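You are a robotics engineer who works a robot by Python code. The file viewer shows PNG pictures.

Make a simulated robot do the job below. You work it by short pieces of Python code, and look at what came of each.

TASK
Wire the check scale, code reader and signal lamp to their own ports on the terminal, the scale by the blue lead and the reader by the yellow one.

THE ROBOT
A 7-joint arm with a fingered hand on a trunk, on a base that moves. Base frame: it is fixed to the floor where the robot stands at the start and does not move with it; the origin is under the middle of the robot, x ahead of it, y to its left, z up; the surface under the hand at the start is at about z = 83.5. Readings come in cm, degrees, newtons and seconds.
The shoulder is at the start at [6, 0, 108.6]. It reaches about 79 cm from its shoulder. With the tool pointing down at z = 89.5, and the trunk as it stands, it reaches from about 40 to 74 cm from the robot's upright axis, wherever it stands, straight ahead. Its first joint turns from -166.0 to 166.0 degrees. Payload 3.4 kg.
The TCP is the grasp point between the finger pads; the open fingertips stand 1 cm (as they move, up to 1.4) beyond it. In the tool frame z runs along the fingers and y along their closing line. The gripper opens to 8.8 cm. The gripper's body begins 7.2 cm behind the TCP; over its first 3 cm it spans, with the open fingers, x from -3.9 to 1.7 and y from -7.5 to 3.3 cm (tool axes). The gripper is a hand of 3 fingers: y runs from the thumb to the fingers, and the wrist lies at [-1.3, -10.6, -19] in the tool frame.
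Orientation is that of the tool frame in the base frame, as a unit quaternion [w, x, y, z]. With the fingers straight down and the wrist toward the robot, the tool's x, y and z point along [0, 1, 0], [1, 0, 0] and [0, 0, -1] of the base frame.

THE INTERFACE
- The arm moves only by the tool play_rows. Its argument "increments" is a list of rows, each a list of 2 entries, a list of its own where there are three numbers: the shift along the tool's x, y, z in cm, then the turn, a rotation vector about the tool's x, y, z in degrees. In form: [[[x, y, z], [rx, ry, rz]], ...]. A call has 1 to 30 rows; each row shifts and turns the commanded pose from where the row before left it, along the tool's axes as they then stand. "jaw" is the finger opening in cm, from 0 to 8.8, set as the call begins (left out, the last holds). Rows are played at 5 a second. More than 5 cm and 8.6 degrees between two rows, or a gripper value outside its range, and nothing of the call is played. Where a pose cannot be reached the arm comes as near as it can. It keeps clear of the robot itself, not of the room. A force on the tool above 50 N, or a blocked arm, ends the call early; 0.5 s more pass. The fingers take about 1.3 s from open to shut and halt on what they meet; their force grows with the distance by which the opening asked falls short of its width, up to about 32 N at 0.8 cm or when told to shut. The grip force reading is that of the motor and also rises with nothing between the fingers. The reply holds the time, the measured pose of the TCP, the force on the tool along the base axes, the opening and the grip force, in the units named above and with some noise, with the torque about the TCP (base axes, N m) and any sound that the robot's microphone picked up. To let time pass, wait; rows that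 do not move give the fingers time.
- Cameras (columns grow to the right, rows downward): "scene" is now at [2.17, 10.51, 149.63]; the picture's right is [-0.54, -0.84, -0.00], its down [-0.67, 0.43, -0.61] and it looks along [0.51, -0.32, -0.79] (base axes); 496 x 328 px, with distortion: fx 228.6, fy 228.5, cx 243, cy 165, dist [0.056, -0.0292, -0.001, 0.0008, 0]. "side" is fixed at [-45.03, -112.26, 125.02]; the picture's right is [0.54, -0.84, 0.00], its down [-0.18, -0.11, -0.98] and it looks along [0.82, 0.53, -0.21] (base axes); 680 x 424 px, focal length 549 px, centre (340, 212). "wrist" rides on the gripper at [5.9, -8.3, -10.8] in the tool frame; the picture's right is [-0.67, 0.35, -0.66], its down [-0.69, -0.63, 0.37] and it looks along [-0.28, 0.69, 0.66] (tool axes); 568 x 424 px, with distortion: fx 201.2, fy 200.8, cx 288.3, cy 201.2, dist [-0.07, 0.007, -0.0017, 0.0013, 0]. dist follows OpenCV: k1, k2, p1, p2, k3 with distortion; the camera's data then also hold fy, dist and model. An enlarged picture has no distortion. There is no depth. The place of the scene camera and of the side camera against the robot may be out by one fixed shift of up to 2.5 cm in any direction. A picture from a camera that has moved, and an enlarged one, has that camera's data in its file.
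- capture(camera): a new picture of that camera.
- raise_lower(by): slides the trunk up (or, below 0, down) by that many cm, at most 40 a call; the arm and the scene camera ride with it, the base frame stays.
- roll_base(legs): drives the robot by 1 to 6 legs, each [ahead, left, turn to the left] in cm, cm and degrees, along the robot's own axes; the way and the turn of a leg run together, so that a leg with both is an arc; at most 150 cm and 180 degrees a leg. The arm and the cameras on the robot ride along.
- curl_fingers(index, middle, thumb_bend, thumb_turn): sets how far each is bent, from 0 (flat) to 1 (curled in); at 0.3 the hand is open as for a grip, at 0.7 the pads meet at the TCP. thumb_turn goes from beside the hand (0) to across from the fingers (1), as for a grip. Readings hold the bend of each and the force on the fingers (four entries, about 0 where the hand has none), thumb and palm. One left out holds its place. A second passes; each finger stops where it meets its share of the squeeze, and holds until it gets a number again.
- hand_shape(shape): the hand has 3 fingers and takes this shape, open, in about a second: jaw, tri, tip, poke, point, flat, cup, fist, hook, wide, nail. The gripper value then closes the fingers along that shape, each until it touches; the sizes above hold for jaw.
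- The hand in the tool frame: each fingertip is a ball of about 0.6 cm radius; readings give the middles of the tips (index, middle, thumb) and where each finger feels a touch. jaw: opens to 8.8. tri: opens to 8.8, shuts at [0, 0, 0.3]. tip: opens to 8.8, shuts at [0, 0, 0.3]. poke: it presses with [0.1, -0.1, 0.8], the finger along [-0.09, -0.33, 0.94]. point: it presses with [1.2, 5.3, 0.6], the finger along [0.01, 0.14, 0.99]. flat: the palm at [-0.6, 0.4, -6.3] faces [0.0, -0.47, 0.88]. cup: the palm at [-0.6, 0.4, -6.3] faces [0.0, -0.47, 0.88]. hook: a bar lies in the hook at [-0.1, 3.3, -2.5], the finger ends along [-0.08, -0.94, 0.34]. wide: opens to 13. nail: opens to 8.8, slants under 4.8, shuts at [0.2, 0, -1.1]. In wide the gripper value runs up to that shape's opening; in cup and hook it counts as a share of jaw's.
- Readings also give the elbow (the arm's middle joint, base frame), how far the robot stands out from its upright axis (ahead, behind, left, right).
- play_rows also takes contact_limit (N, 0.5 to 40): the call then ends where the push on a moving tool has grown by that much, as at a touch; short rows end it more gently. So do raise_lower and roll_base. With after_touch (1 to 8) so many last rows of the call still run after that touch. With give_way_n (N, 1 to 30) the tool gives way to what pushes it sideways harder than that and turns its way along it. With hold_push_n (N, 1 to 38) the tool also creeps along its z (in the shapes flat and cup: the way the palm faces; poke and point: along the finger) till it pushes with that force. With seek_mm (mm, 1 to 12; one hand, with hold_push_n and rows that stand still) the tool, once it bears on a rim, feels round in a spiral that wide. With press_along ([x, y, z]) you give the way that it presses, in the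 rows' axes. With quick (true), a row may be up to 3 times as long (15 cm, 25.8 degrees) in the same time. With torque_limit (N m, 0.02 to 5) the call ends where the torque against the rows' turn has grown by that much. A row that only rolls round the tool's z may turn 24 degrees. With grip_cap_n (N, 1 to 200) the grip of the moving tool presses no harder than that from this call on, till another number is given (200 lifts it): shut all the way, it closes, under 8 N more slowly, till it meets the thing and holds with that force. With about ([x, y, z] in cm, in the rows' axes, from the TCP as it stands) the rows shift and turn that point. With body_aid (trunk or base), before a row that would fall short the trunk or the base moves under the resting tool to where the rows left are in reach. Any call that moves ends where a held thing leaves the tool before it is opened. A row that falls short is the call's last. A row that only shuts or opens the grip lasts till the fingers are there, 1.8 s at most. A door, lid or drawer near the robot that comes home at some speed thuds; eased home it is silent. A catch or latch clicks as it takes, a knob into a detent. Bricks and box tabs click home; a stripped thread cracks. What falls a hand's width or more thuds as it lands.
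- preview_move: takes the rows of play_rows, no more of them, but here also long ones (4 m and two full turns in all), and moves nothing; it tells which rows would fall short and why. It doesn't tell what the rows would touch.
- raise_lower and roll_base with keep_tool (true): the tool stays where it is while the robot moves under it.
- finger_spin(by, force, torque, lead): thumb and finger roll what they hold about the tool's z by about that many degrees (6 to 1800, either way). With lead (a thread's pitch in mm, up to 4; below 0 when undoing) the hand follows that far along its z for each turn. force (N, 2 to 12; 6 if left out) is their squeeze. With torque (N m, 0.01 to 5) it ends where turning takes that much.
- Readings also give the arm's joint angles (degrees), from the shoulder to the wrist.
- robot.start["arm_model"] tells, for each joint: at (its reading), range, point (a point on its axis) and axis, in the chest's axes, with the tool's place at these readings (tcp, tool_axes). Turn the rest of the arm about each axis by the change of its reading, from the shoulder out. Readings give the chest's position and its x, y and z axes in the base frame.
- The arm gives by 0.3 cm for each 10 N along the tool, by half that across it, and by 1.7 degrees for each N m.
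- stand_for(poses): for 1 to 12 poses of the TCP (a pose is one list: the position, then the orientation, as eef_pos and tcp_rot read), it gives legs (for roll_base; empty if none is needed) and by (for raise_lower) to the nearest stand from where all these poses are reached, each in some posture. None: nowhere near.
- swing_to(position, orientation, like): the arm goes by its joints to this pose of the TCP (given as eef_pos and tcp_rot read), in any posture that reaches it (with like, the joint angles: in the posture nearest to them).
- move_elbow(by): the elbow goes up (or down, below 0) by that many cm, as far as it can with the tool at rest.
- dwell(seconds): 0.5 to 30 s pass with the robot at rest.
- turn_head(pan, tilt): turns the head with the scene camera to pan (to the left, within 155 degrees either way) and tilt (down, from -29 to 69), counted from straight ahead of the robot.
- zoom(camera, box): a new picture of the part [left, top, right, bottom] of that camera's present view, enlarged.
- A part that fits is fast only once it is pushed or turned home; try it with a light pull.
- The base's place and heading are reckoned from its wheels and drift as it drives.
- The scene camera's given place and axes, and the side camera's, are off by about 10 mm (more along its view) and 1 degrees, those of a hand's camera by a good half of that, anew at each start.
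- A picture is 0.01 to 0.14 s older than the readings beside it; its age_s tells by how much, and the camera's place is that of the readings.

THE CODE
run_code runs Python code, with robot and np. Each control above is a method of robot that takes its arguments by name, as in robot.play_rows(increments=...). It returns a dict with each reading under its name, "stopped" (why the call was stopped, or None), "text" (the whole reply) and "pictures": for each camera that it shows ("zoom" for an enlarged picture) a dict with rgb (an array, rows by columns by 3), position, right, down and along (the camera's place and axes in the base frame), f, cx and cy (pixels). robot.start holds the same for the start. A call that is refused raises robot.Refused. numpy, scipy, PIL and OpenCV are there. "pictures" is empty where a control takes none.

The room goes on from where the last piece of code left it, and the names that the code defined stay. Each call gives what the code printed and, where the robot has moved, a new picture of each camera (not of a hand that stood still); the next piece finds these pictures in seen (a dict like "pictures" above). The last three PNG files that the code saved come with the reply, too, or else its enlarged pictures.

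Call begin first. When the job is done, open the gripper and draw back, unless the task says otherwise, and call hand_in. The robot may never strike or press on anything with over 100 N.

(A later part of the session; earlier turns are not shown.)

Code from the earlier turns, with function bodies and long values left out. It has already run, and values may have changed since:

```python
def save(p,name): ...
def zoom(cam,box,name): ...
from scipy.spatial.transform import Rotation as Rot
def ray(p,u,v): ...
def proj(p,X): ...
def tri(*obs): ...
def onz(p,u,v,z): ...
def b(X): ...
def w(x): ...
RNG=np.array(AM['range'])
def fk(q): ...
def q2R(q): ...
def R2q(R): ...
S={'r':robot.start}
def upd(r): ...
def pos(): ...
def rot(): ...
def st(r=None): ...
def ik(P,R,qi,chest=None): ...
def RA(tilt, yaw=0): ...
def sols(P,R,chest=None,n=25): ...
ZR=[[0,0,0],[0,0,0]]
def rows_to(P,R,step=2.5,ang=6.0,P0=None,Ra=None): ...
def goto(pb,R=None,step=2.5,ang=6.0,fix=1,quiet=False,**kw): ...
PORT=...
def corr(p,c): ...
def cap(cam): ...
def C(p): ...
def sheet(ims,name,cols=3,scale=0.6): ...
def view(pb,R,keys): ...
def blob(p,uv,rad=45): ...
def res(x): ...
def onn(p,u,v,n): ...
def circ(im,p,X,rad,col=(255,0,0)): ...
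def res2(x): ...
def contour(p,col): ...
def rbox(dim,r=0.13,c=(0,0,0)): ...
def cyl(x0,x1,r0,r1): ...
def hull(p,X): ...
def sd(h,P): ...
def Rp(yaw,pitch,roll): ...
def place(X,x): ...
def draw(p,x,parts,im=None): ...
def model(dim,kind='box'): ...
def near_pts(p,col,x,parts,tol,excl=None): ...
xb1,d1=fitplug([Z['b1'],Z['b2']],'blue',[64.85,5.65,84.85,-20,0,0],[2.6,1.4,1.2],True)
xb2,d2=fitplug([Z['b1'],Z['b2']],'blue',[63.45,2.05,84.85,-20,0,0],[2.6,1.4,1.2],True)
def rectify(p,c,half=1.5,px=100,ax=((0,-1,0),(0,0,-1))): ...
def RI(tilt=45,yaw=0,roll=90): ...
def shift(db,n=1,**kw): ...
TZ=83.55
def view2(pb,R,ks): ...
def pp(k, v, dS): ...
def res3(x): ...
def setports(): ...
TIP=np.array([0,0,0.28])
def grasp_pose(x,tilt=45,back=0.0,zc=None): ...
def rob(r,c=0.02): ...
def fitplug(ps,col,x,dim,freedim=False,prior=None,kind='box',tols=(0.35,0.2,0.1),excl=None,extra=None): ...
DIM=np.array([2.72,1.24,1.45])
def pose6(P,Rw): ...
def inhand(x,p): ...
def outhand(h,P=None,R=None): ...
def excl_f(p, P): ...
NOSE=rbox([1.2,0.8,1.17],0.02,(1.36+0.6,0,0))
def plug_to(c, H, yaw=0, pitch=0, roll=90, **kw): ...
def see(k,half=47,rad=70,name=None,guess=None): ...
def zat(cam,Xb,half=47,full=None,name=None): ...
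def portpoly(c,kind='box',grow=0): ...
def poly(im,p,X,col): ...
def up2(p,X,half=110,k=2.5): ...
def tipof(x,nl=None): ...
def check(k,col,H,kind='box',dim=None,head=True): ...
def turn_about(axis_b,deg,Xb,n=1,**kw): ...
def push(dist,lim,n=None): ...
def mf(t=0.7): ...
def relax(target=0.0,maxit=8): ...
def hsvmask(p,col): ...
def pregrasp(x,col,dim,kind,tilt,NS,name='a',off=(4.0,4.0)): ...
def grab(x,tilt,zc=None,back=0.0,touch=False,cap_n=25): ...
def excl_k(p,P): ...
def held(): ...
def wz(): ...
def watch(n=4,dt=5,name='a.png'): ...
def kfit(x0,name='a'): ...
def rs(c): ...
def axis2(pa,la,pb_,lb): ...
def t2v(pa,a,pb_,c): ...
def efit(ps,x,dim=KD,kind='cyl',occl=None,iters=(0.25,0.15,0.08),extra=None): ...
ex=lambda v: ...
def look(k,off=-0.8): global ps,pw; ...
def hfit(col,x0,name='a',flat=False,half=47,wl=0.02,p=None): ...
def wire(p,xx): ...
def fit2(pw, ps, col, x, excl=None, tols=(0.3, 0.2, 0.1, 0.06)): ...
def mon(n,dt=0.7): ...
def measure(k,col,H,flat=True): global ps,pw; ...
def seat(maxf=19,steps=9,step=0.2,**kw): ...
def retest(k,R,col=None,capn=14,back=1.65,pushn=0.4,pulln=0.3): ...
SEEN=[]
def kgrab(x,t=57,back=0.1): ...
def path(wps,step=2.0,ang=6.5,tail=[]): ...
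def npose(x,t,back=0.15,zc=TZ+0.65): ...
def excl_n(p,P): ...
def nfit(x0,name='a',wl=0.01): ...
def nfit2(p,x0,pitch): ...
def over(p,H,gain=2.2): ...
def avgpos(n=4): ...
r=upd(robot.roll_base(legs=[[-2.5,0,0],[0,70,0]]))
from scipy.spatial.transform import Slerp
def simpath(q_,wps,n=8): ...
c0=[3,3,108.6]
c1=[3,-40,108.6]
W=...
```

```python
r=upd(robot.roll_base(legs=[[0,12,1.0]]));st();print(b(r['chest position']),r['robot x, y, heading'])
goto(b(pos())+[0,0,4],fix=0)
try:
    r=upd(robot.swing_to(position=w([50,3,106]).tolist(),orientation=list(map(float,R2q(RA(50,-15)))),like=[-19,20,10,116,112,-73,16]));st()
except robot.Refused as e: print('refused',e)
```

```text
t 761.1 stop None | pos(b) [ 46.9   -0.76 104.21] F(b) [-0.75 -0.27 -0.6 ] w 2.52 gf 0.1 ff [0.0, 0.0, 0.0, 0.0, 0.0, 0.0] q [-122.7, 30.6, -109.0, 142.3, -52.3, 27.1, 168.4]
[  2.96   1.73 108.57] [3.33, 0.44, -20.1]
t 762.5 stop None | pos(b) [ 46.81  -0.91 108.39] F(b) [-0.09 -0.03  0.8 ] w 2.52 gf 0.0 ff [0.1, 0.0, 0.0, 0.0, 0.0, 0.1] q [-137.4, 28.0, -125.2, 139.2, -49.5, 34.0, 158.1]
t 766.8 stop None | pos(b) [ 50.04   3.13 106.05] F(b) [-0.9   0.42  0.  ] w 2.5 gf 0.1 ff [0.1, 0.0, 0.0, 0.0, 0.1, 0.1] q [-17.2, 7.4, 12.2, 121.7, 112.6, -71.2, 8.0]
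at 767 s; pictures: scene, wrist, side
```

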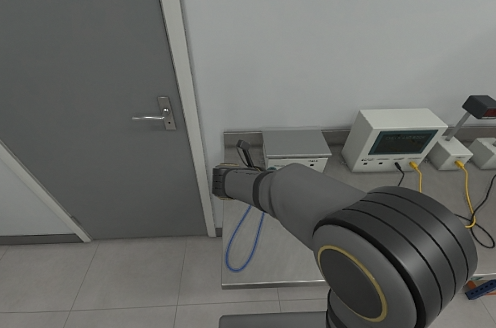

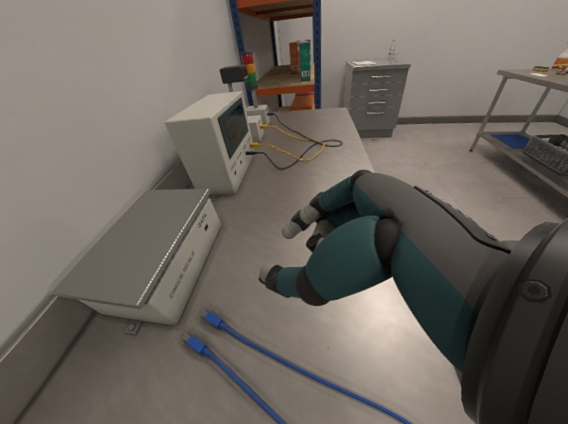

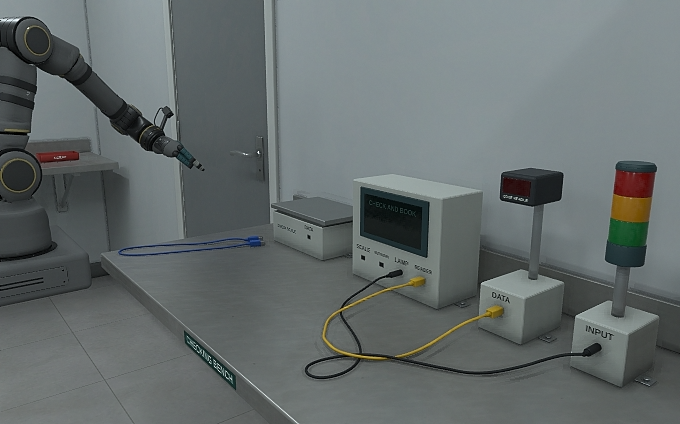

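```python
goto([57,2,92],RA(50,-15),fix=0);upd(robot.dwell(seconds=0.5))
p=zat('wrist',[64.2,3.4,84.2],half=60,name='a')
SEEN.clear();see('S',rad=120);sheet(SEEN,'b.png',1,1)
print(xb1,xb2)
```

```text
t 768.8 stop None | pos(b) [56.74  1.9  91.97] F(b) [0.34 0.23 0.9 ] w 2.5 gf 0.0 ff [0.0, 0.0, 0.0, 0.0, 0.0, 0.1] q [-12.0, 38.1, 11.7, 108.6, 97.0, -65.4, 24.6]
S on z [ 70.18 -14.65  88.52] on n [ 69.93 -14.25  88.76]
[ 64.9    5.66  84.85 -21.    -0.5   -0.76] [ 63.48   2.02  84.89 -21.48  -0.81   0.5 ]
at 769 s; pictures: scene, wrist, side, a.png, b.png
```

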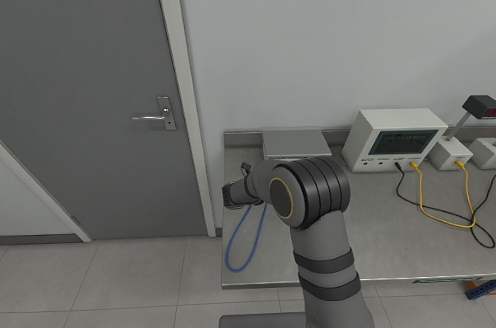

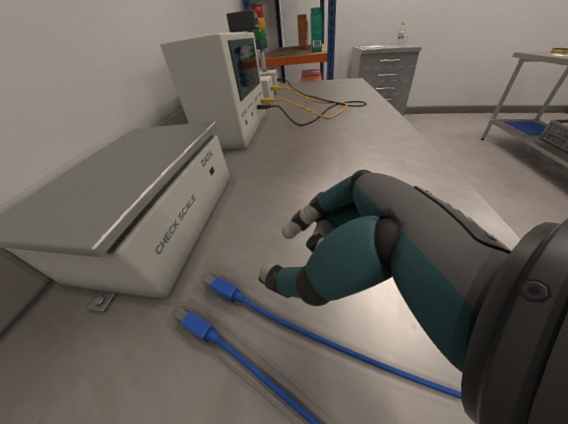

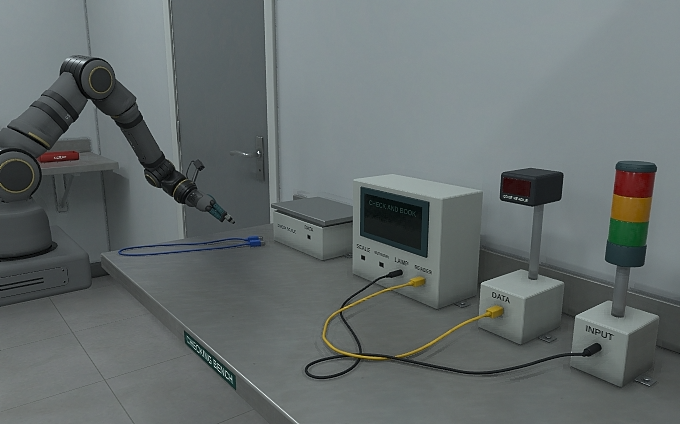

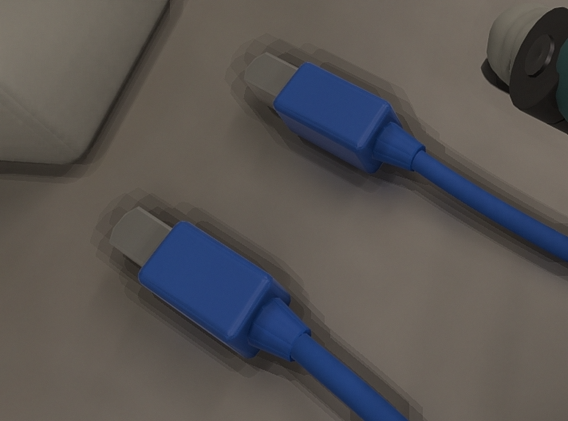

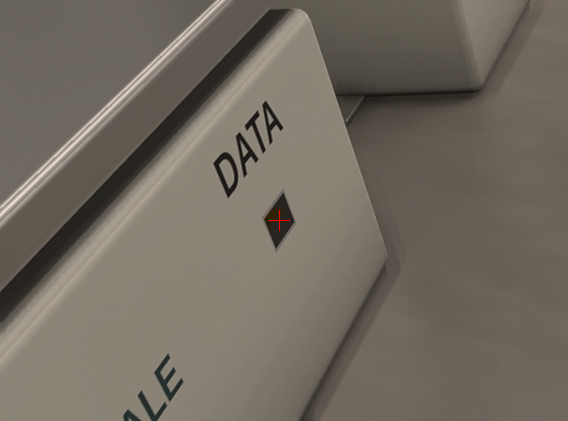

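```python
f=cap('wrist')
def tfit(x,f,name=None,roll=0,half=50):
    xs=[];h=DIM[2]/2 if roll==0 else DIM[1]/2
    for i in range(2):
        p=zat('wrist',x[:3],half=half,full=f)
        x,_=fitplug([p],'blue',[*x[:2],TZ+h,x[3],0,roll],DIM,False,prior=[0.01,0.01,3,0.001,0.1,0.1],tols=(0.8,0.5,0.3,0.15,0.08));xs.append(x)
    return np.mean(xs,0),draw(p,x,model(DIM)+[NOSE])
c2=b(onz(C(p),330,118,TZ+0.72));c1=b(onz(C(p),215,290,TZ+0.72));print(c1,c2)
xb1,i1=tfit(np.r_[c1,-21,0,0],f);xb2,i2=tfit(np.r_[c2,-21,0,0],f)
sheet([i1,i2],'a.png',2,1);print(xb1,xb2,TIP)
```

```text
[65.23  5.33 84.27] [64.01  1.61 84.27]
fit [ 65.25   5.28  84.28 -20.56  -0.     0.84] [2.72 1.24 1.45] med 0.006 [241]
fit [ 65.25   5.28  84.28 -20.5    0.02   0.82] [2.72 1.24 1.45] med 0.006 [237]
fit [ 63.82   1.55  84.28 -21.06   0.02   0.29] [2.72 1.24 1.45] med 0.004 [214]
fit [ 63.82   1.56  84.28 -21.08  -0.01   0.32] [2.72 1.24 1.45] med 0.004 [217]
[ 65.25   5.28  84.28 -20.53   0.01   0.83] [ 63.82   1.55  84.28 -21.07   0.     0.31] [0.   0.   0.28]
at 769 s; pictures: a.png
```

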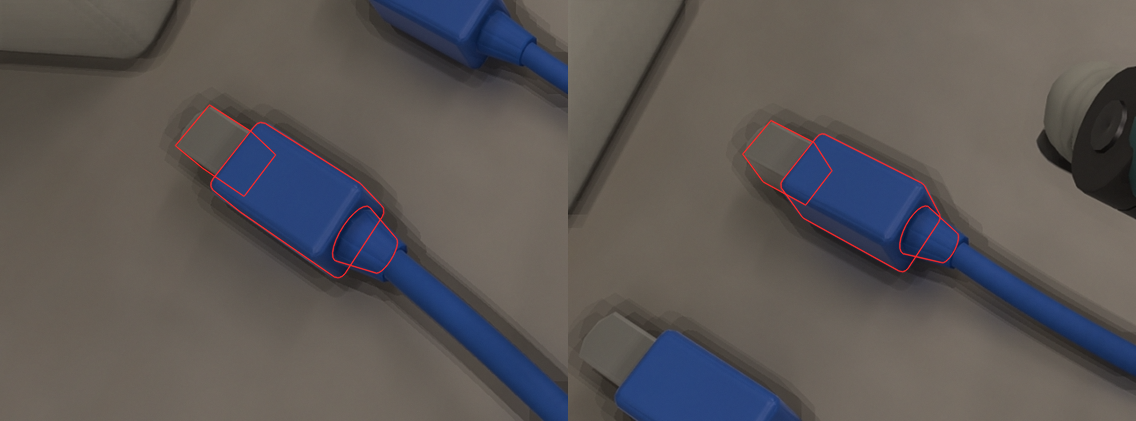

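```python
upd(robot.play_rows(increments=[ZR]*3,jaw=2.2));print(S['r']['fingertips'])
d=b(Rp(xb2[3],0,0)[:,0]);lf=np.array([-d[1],d[0],0])
g,R=grasp_pose(xb2,45,back=0.95,zc=TZ+0.95);g=g-0.28*lf
goto(g+[0,0,4]-1.0*d,R,fix=0)
goto(g+[0,0,1.6],R,step=1.2,fix=1)
upd(robot.dwell(seconds=0.5))
zat('wrist',xb2[:3]+1.5*lf-d,half=55,name='a')
r=goto(g,R,step=0.25,contact_limit=1.5,fix=0);print(r.get('touch'),r['fingertips'])
zat('wrist',xb2[:3]+1.5*lf-d,half=55,name='b')
```

```text
[[0.07, 1.7, 0.28], [-0.73, -0.39, -3.98], [0.03, -1.82, 0.27]]
t 771.2 stop None | pos(b) [61.75  2.01 88.66] F(b) [ 0.61 -0.52 -0.2 ] w 2.31 gf 0.2 ff [0.1, 0.1, 0.1, 0.0, 0.0, 0.0] q [-10.9, 52.7, 12.3, 85.7, 104.7, -69.7, 12.4]
t 773.2 stop None | pos(b) [62.64  1.7  86.32] F(b) [0.15 0.16 0.5 ] w 2.31 gf 0.1 ff [0.1, 0.0, 0.0, 0.0, 0.1, 0.0] q [-11.2, 57.0, 11.3, 83.0, 102.8, -68.1, 14.2]
t 775.5 stop None | pos(b) [62.62  1.75 84.61] F(b) [-0.2   0.25 -0.5 ] w 2.31 gf 0.0 ff [0.1, 0.1, 0.1, 0.0, 0.1, 0.1] q [-11.5, 60.2, 11.1, 80.4, 102.9, -68.3, 14.4]
None [[0.07, 1.7, 0.28], [-0.7, -0.37, -3.93], [0.03, -1.82, 0.27]]
at 775 s; pictures: scene, wrist, side, a.png, b.png
```

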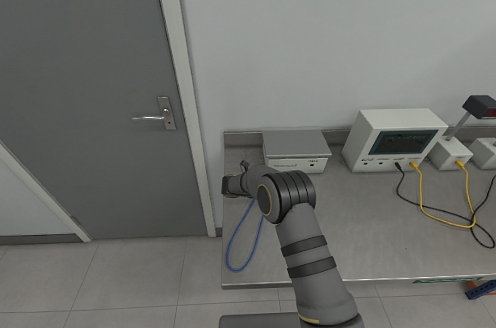

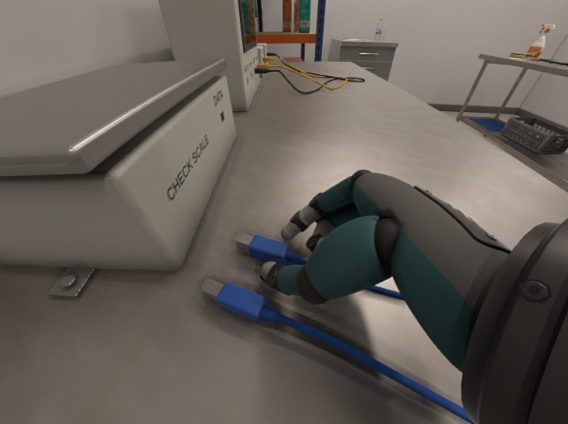

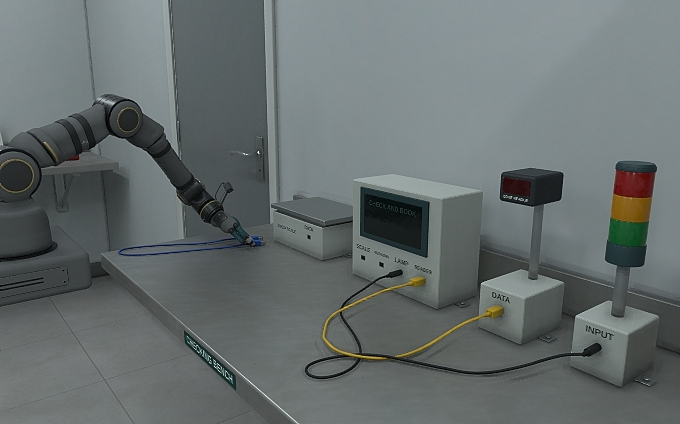

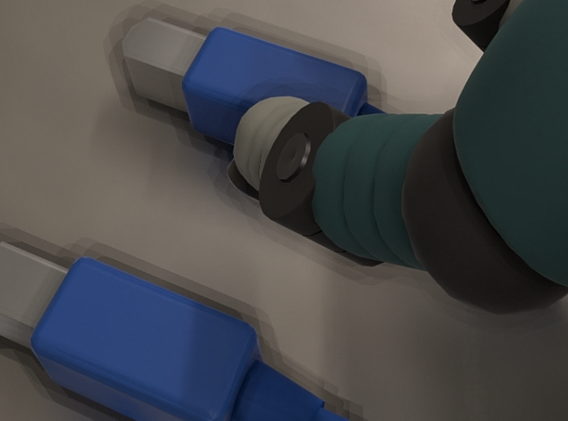

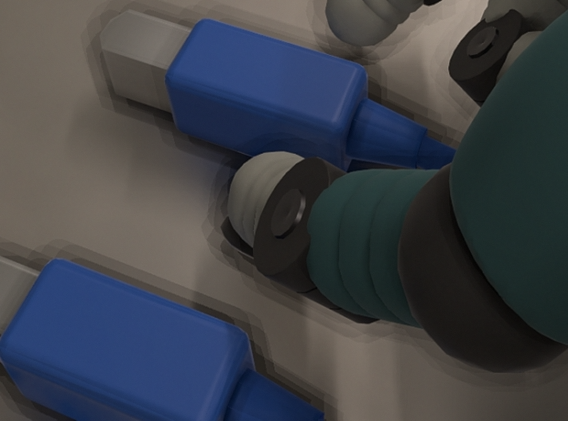

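```python
g,R=grasp_pose(xb2,48,back=0.05,zc=TZ+0.82);g=g-0.15*lf
r=goto(g,R,step=0.25,ang=1,contact_limit=1.5,fix=0);print(r.get('touch'),r['fingertips'])
upd(robot.dwell(seconds=0.5));print(b(pos())-g)
p=zat('wrist',xb2[:3]+1.0*lf,half=55,name='a')
for t_ in S['r']['fingertips']: print(Rp(xb2[3],0,0).T@(p['tcp']+p['R']@np.array(t_)-w(xb2[:3])))
```

```text
t 776.8 stop None | pos(b) [63.68  1.44 84.6 ] F(b) [ 0.29 -0.21 -1.  ] w 2.31 gf 0.1 ff [0.1, 0.0, 0.0, 0.0, 0.0, 0.1] q [-12.1, 62.2, 10.0, 78.0, 101.5, -68.3, 16.6]
None [[0.07, 1.7, 0.28], [-0.7, -0.37, -3.93], [0.03, -1.82, 0.27]]
[ 0.15 -0.06  0.04]
[ 0.09 -1.87  0.21]
[-3.53  0.22  2.47]
[0.07 1.65 0.17]
at 777 s; pictures: scene, wrist, side, a.png
```

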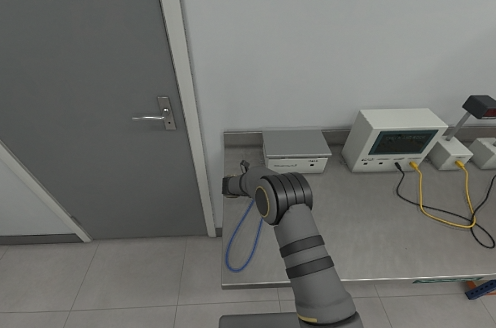

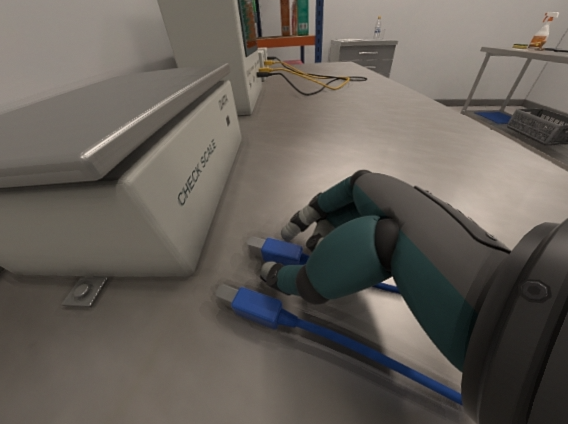

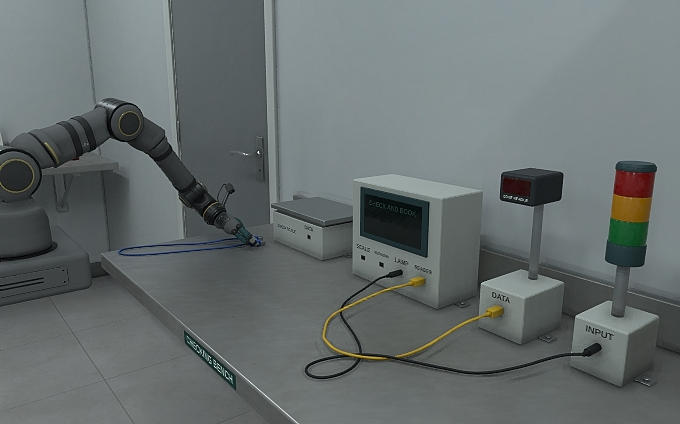

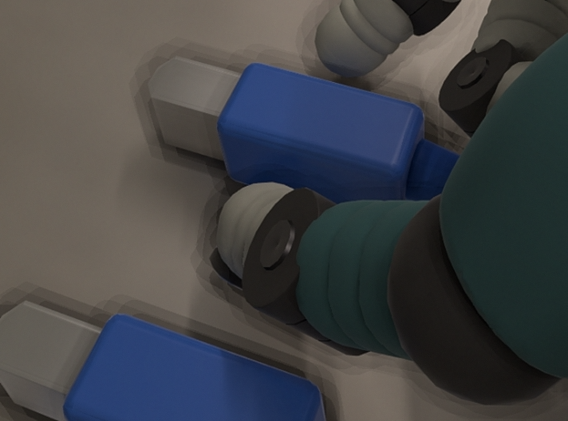

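```python
r=shift(-0.15*d+[0,0,-0.12],3,contact_limit=1.5);st();print(r.get('touch'))
r=upd(robot.play_rows(increments=[ZR]*10,jaw=0,grip_cap_n=20));st();print(r['fingertips'],r.get('touch'))
r=shift([0,0,1.2],3);st();print(r['fingertips'],r.get('touch'))
mon(3)
x,H,p=hfit('blue',np.r_[b(pos()+rot()@TIP),-21,0,0])
```

```text
t 778.5 stop None | pos(b) [63.51  1.53 84.47] F(b) [-0.01  0.32  1.5 ] w 2.34 gf 0.1 ff [0.0, 0.0, 0.0, 0.0, 1.1, 0.1] q [-12.2, 62.1, 10.0, 78.6, 101.4, -68.2, 17.1]
[None, None, [-0.38, -1.9, 1.02]]
t 781.5 stop None | pos(b) [63.52  1.5  84.45] F(b) [-0.07  0.19  0.3 ] w 1.0 gf 8.7 ff [8.2, 0.0, 0.0, 0.1, 8.4, 0.0] q [-12.2, 62.1, 10.0, 78.6, 101.4, -68.2, 17.1]
[[0.17, 1.1, 0.27], [-0.66, -0.34, -4.87], [0.05, -1.05, 0.2]] [[0.12, 0.73, 0.22], None, [0.07, -0.63, 0.33]]
t 782.7 stop None | pos(b) [63.48  1.61 85.55] F(b) [-0.42  0.27 -0.6 ] w 1.03 gf 9.5 ff [8.1, 0.1, 0.0, 0.0, 8.1, 0.1] q [-12.0, 60.3, 10.4, 79.5, 101.9, -68.7, 16.2]
[[0.17, 1.1, 0.27], [-0.66, -0.34, -4.87], [0.05, -1.05, 0.2]] [[0.12, 0.73, 0.34], None, [0.09, -0.65, 0.19]]
783.4 1.03 9.2 [8.1, 0.0, 0.0, 0.1, 8.1, 0.1] [0.17, 1.1, 0.27] [0.05, -1.05, 0.2] [0.65, 1.0, 0.66, 1.0]
784.1 1.03 9.2 [8.1, 0.0, 0.0, 0.1, 8.1, 0.0] [0.17, 1.1, 0.27] [0.05, -1.05, 0.2] [0.65, 1.0, 0.66, 1.0]
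784.8 1.03 9.2 [8.0, 0.0, 0.1, 0.1, 8.1, 0.0] [0.17, 1.1, 0.27] [0.05, -1.05, 0.2] [0.65, 1.0, 0.66, 1.0]
fit [ 63.63   1.42  85.56 -20.24   0.29  -0.9 ] [2.72 1.24 1.45] med 0.004 [259]
pinch in plug frame [ 0.02  0.05 -0.  ] tip line [ 0.04 -1.    0.  ] tilt in hand 47.4
at 785 s; pictures: scene, wrist, side, a.png
```

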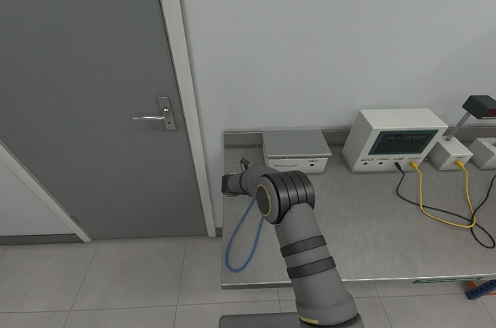

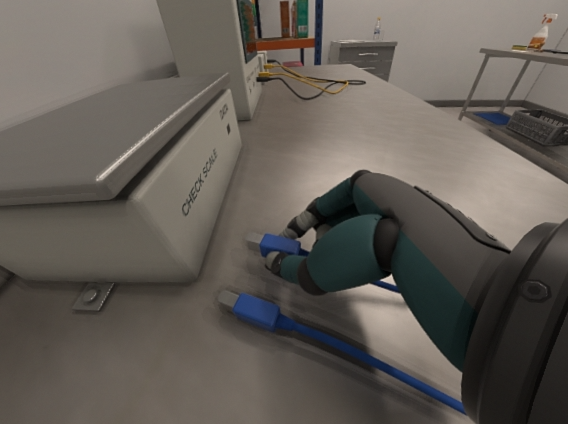

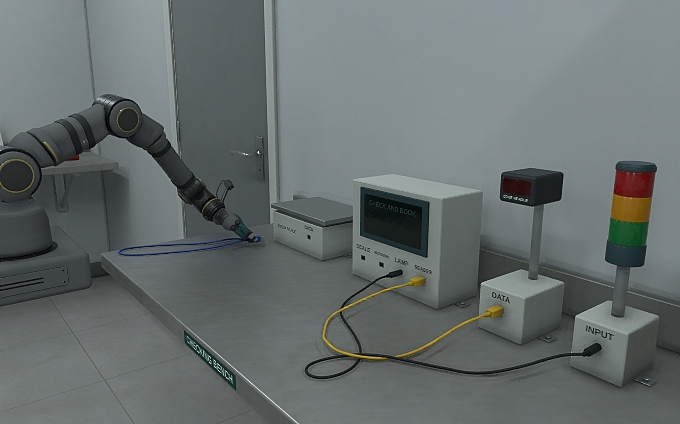

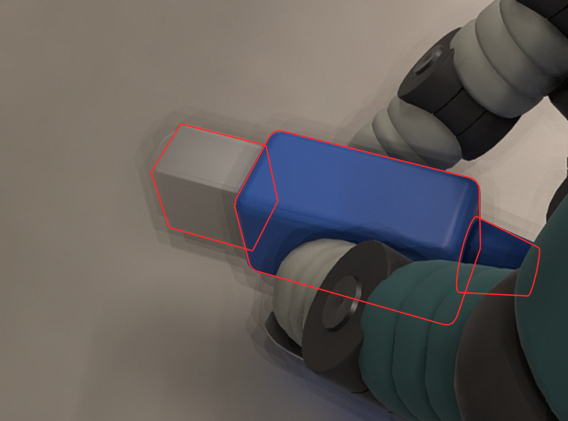

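```python
ok=path([([62.5,0,88.5],RI(48,-25,12)),([61.5,-3,90.5],RI(48,-30,50)),([61,-7,91],RI(48,-35,90))],step=1.5,ang=6.5)
print(held(),S['r']['fingertips'])
x,H,p=hfit('blue',outhand(H))
```

```text
t 788.4 stop None | pos(b) [61.02 -6.6  91.07] F(b) [-0.15 -0.16 -0.3 ] w 1.0 gf 9.0 ff [9.8, 0.1, 0.0, 0.0, 9.8, 0.0] q [58.9, 47.2, 49.7, 119.0, 18.8, -19.1, 115.6]
t 789.4 stop None | pos(b) [60.95 -7.14 91.31] F(b) [ 0.26 -0.44 -0.5 ] w 1.07 gf 9.0 ff [7.9, 0.0, 0.1, 0.1, 7.6, 0.0] q [66.7, 54.8, 55.5, 119.4, 11.1, -20.4, 117.5]
True [[0.03, 0.99, 0.35], [-0.65, -0.17, -4.99], [0.22, -1.01, 0.2]]
fit [ 61.19  -7.38  91.14 -38.3   -3.96  93.96] [2.72 1.24 1.45] med 0.003 [257]
pinch in plug frame [-0.01  0.05 -0.06] tip line [ 0.06 -1.   -0.06] tilt in hand 44.7
at 789 s; pictures: scene, wrist, side, a.png
```

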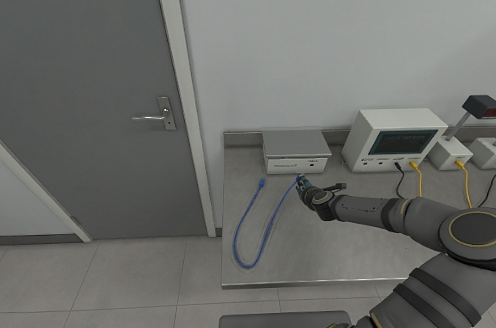

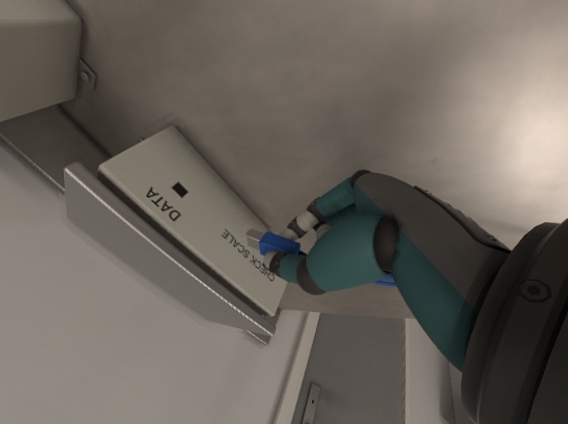

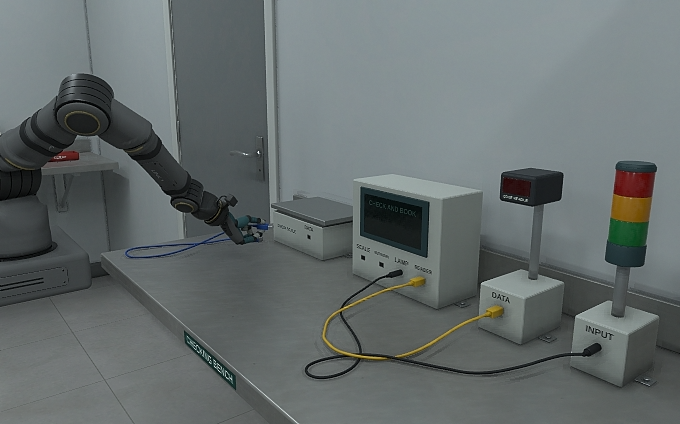

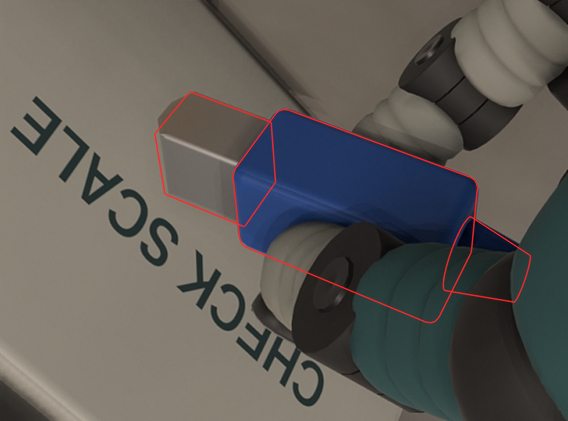

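```python
ok=path([([59.5,-10,90.5],RI(48,-55,90))],step=1.5,ang=5)
r=upd(robot.roll_base(legs=[[0,-17,0]]));st();print(held(),S['r']['fingertips'])
x,H,p=hfit('blue',outhand(H))
```

```text
t 790.8 stop None | pos(b) [59.5  -9.99 90.31] F(b) [-0.55  0.33 -0.1 ] w 1.15 gf 8.9 ff [8.0, 0.0, 0.0, 0.1, 7.8, 0.1] q [58.4, 51.1, 51.2, 122.6, 26.9, -39.0, 123.4]
t 792.5 stop None | pos(b) [ 59.06 -27.34  90.41] F(b) [-0.47  1.   -0.8 ] w 1.04 gf 8.9 ff [7.8, 0.0, 0.0, 0.0, 7.6, 0.0] q [58.3, 51.0, 51.2, 122.5, 27.2, -38.9, 123.3]
True [[0.03, 0.99, 0.35], [-0.65, -0.17, -4.99], [0.21, -1.03, 0.27]]
fit [ 59.52 -27.57  90.48 -56.74  -2.04  92.38] [2.72 1.24 1.45] med 0.003 [252]
pinch in plug frame [ 0.06  0.04 -0.08] tip line [ 0.   -1.   -0.04] tilt in hand 46.3
at 793 s; pictures: scene, wrist, side, a.png
```

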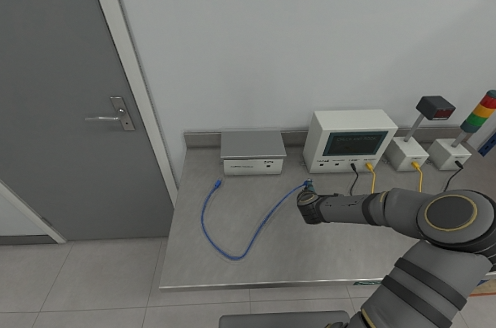

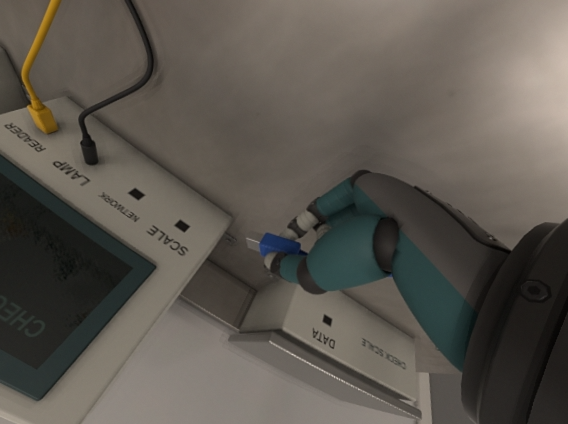

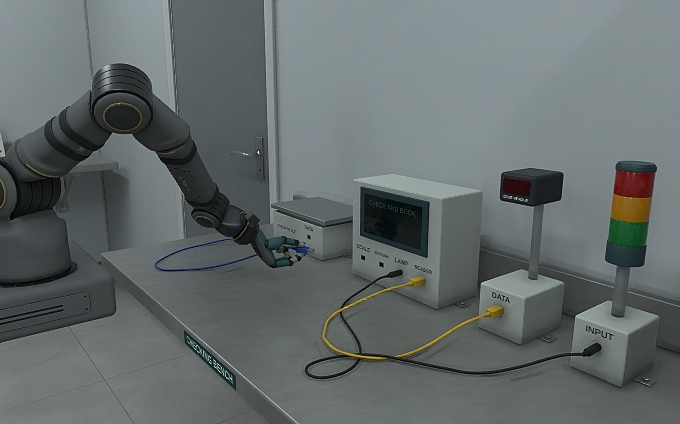

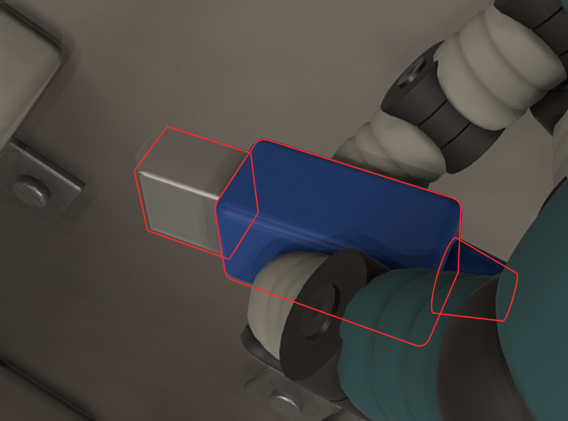

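```python
shift([-0.5,0,1.2],2)
r=upd(robot.roll_base(legs=[[1.0,-19,0]]));st();print(held(),S['r']['fingertips'],b(r['chest position']),r['robot x, y, heading'])
x,H,p=hfit('blue',outhand(H))
SEEN.clear();o1=see('Ts',rad=110);see('Tn',rad=110);sheet(SEEN,'b.png',2,1)
```

```text
t 795.1 stop None | pos(b) [ 59.57 -45.94  91.58] F(b) [ 0.   0.  -0.6] w 1.04 gf 9.0 ff [7.7, 0.0, 0.0, 0.1, 7.6, 0.0] q [59.7, 47.9, 52.7, 124.4, 28.7, -37.9, 123.5]
True [[0.03, 0.99, 0.35], [-0.65, -0.17, -4.99], [0.21, -1.03, 0.27]] [  3.59 -34.59 108.56] [-8.51, -34.18, -20.0]
fit [ 59.92 -46.07  91.59 -57.11  -2.02  91.65] [2.72 1.24 1.45] med 0.004 [252]
pinch in plug frame [ 0.06  0.02 -0.09] tip line [ 0.   -1.   -0.05] tilt in hand 45.8
no blob Ts
no blob Tn
Traceback (most recent call last):
  File "code137", line 4, in <module>
    SEEN.clear();o1=see('Ts',rad=110);see('Tn',rad=110);sheet(SEEN,'b.png',2,1)
                                                        ~~~~~^^^^^^^^^^^^^^^^^^
  File "code9", line 28, in sheet
    h=max(i.shape[0] for i in ims);w_=max(i.shape[1] for i in ims)
ValueError: max() iterable argument is empty
at 795 s; pictures: scene, wrist, side, a.png, fail.png
```

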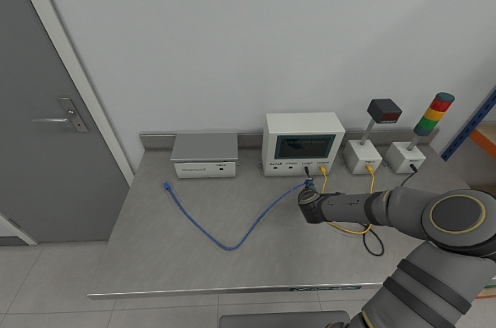

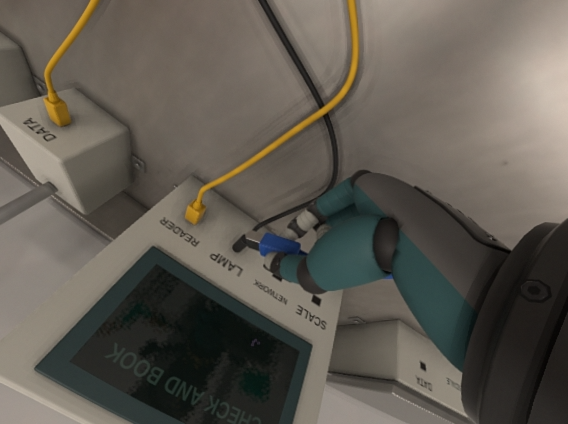

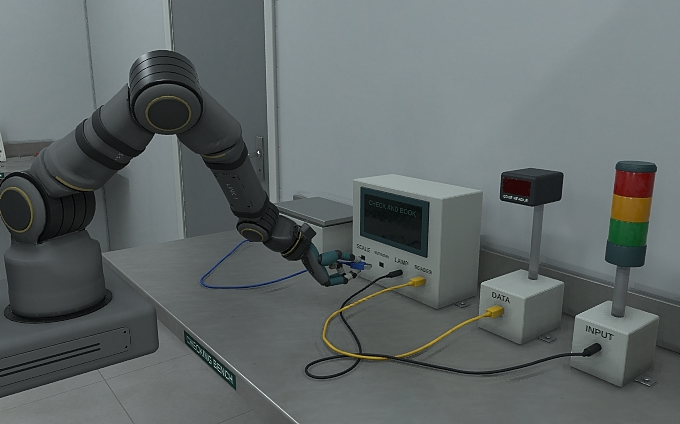

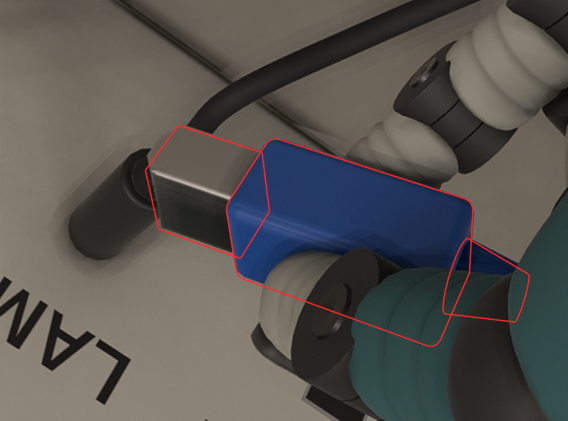

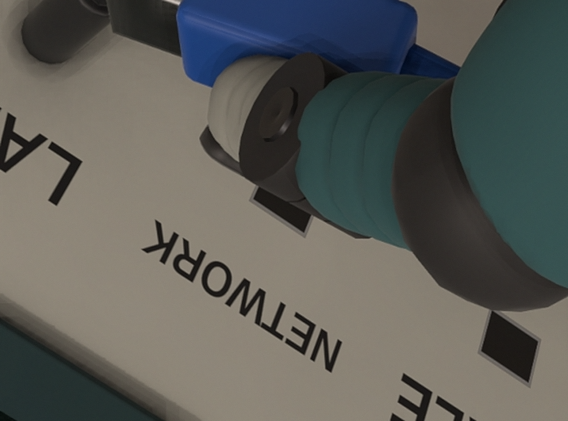

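```python
ok=path([([59,-38,91.3],RI(48,-45,90)),([59.5,-35.5,90.5],RI(48,-20,90)),([62,-35.8,89.5],RI(48,0,90))],step=1.5,ang=5)
upd(robot.dwell(seconds=0.5));print(held(),S['r']['fingertips'])
x,H,p=hfit('blue',outhand(H))
SEEN.clear();o1=see('Ts',rad=80);o1n=see('Tn',rad=80)
if SEEN: sheet(SEEN,'b.png',2,1)
```

```text
t 798.7 stop None | pos(b) [ 61.73 -35.65  89.67] F(b) [-0.1   0.28 -0.1 ] w 1.08 gf 9.3 ff [8.0, 0.0, 0.1, 0.1, 7.8, 0.0] q [68.0, 67.1, 59.7, 108.8, -7.4, 7.5, 107.6]
t 799.4 stop None | pos(b) [ 62.12 -35.76  89.41] F(b) [-0.3   0.53  0.  ] w 1.08 gf 9.2 ff [8.0, 0.1, 0.0, 0.1, 7.8, 0.0] q [67.4, 69.7, 60.1, 104.4, -8.7, 13.3, 105.1]
True [[0.03, 0.99, 0.35], [-0.65, -0.17, -4.99], [0.1, -0.92, 0.24]]
fit [ 62.46 -35.66  89.47  -3.96   0.01  90.69] [2.72 1.24 1.45] med 0.003 [257]
pinch in plug frame [ 0.01  0.03 -0.03] tip line [ 0.01 -1.   -0.05] tilt in hand 43.9
Ts on z [ 69.97 -35.95  88.52] on n [ 69.97 -35.95  88.52]
no blob Tn
at 800 s; pictures: scene, wrist, side, a.png, fail.png, b.png
```

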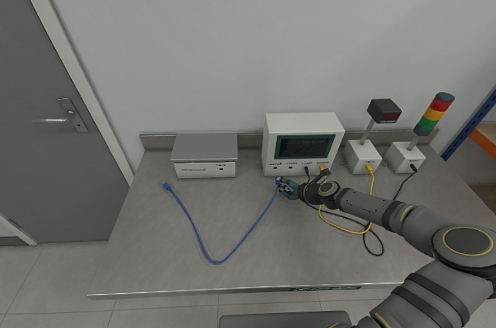

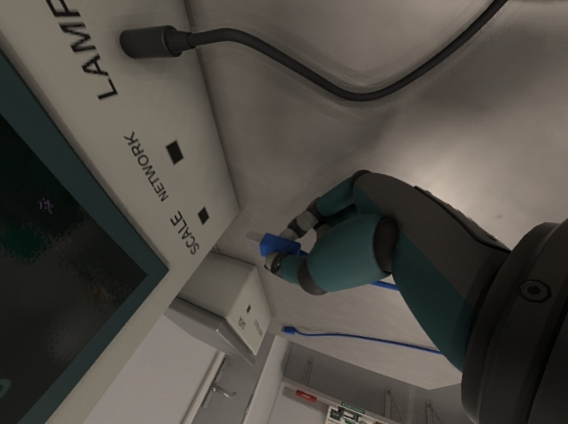

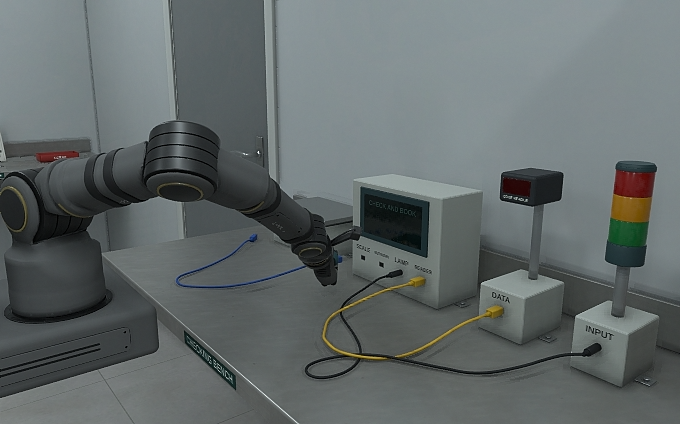

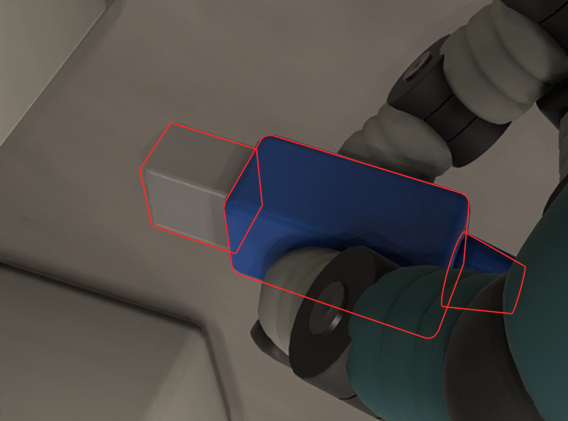

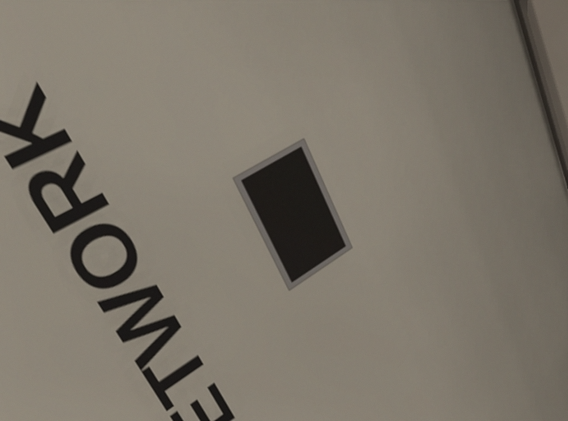

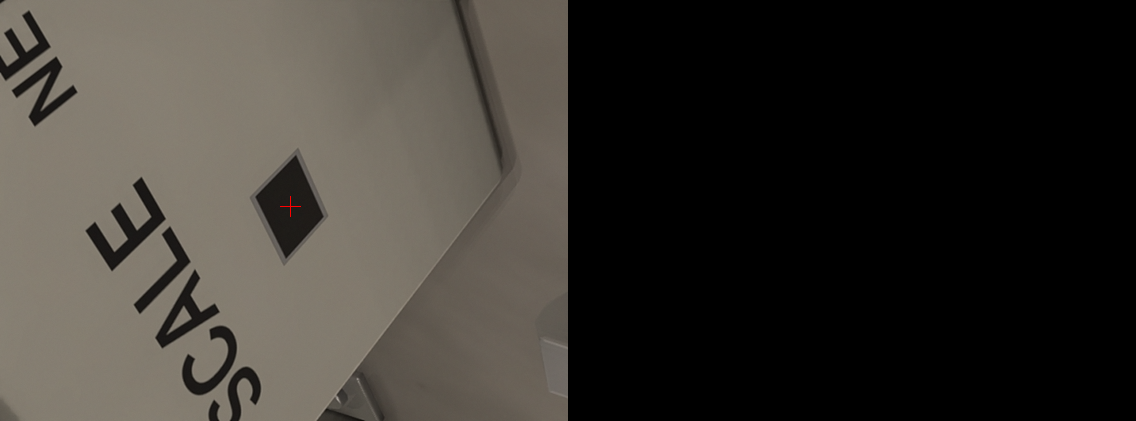

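```python
PORT['Ts']=np.array([69.97,-35.95,88.52])
plug_to([65.0,-35.95,88.6],H,step=1.0,ang=3,fix=0,contact_limit=4)
plug_to([66.8,-35.95,88.52],H,step=0.6,ang=3,fix=1,contact_limit=3)
upd(robot.dwell(seconds=0.5))
SEEN.clear();o2=see('Ts',rad=60)
x,H=measure('Ts','blue',H,flat=False)
```

```text
t 801.5 stop None | pos(b) [ 64.78 -35.86  88.61] F(b) [-1.28  0.6   0.1 ] w 1.08 gf 8.6 ff [8.0, 0.0, 0.0, 0.0, 7.8, 0.1] q [62.3, 73.7, 59.4, 93.6, -9.5, 20.7, 102.6]
t 803.9 stop None | pos(b) [ 66.6  -36.08  88.62] F(b) [-0.93 -0.65  0.  ] w 0.98 gf 9.0 ff [7.6, 0.0, 0.0, 0.1, 7.5, 0.1] q [58.9, 74.7, 59.2, 88.0, -9.9, 23.4, 103.3]
no blob Ts
fit [ 66.87 -35.98  88.54   0.84  -2.68  89.94] [2.72 1.24 1.45] med 0.005 [246]
pinch in plug frame [ 0.08  0.04 -0.11] tip line [-0.03 -1.   -0.03] tilt in hand 44.5
tip [ 69.45 -35.94  88.42] port-tip [ 0.52 -0.01  0.1 ]
at 804 s; pictures: scene, wrist, side, fail.png, a.png, b.png
```

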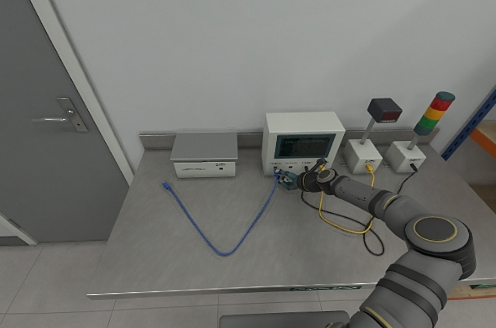

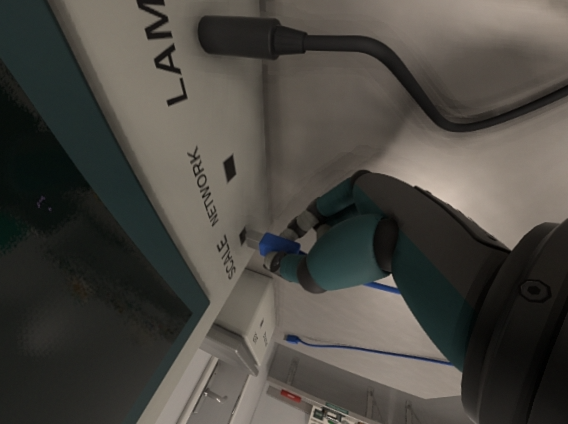

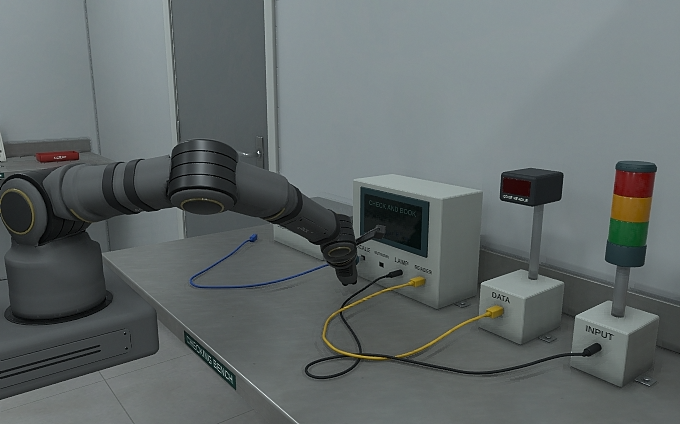

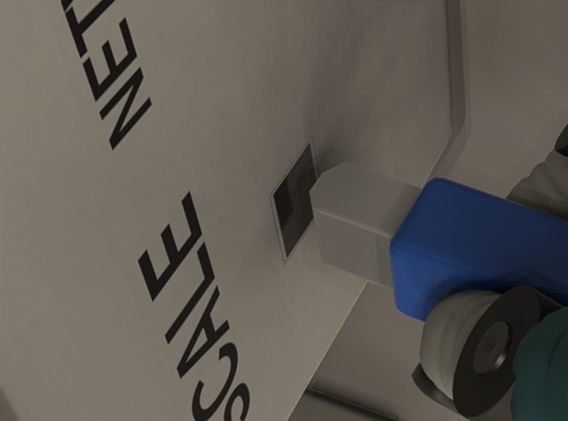

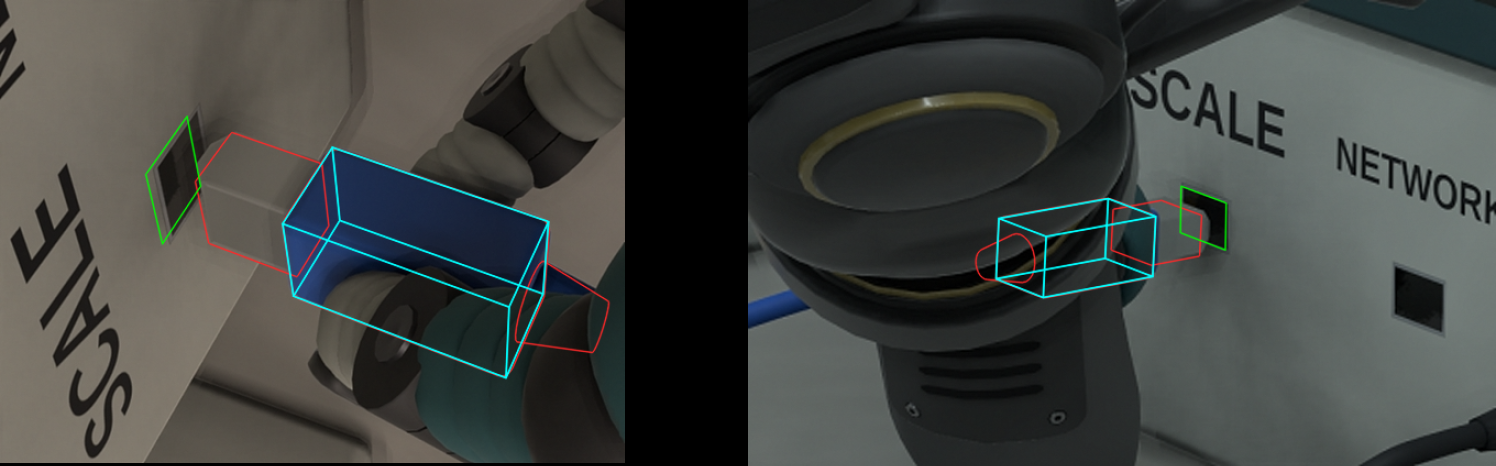

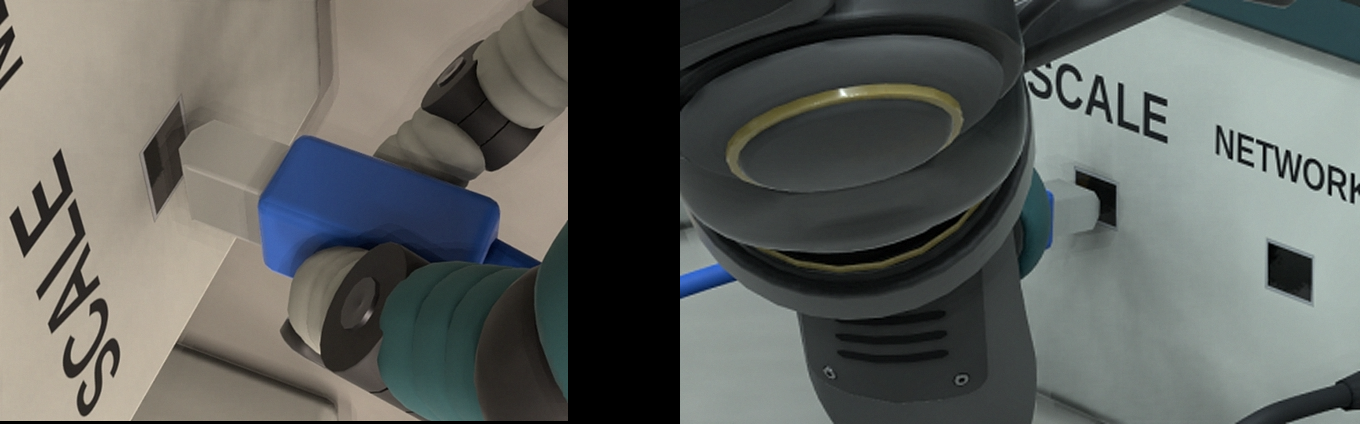

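```python
PORT['Ts']=np.array([69.88,-36.0,88.46])
turn_about([0,1,0],-1.3,tipof(x))
shift([0,-0.06,0.04])
r=push(1.0,4)
print(mf(0.5),r['fingertips'])
x,H=measure('Ts','blue',H,flat=False)
```

```text
t 809.1 stop stopped in row 13: the force on the tool changed by as much as was asked; the commanded pose now lies on the row's line, as far along as the tool got | pos(b) [ 67.41 -36.23  88.56] F(b) [-1.01 -0.15 -0.4 ] w 0.99 gf 20.1 ff [18.2, 0.0, 0.0, 0.1, 18.2, 0.1] q [58.1, 76.5, 59.6, 85.6, -9.8, 23.8, 101.9]
    []
[-1.71  0.5  -0.64] [[0.08, 1.09, 0.11], [-0.65, -0.17, -4.99], [0.09, -0.89, 0.26]]
fit [ 67.63 -35.98  88.52  -0.73   1.08  87.41] [2.72 1.24 1.45] med 0.004 [257]
pinch in plug frame [0.15 0.03 0.08] tip line [ 0.13 -0.99 -0.03] tilt in hand 42.9
tip [ 70.21 -36.01  88.57] port-tip [-0.33  0.01 -0.11]
at 810 s; pictures: scene, wrist, side, a.png, b.png
```

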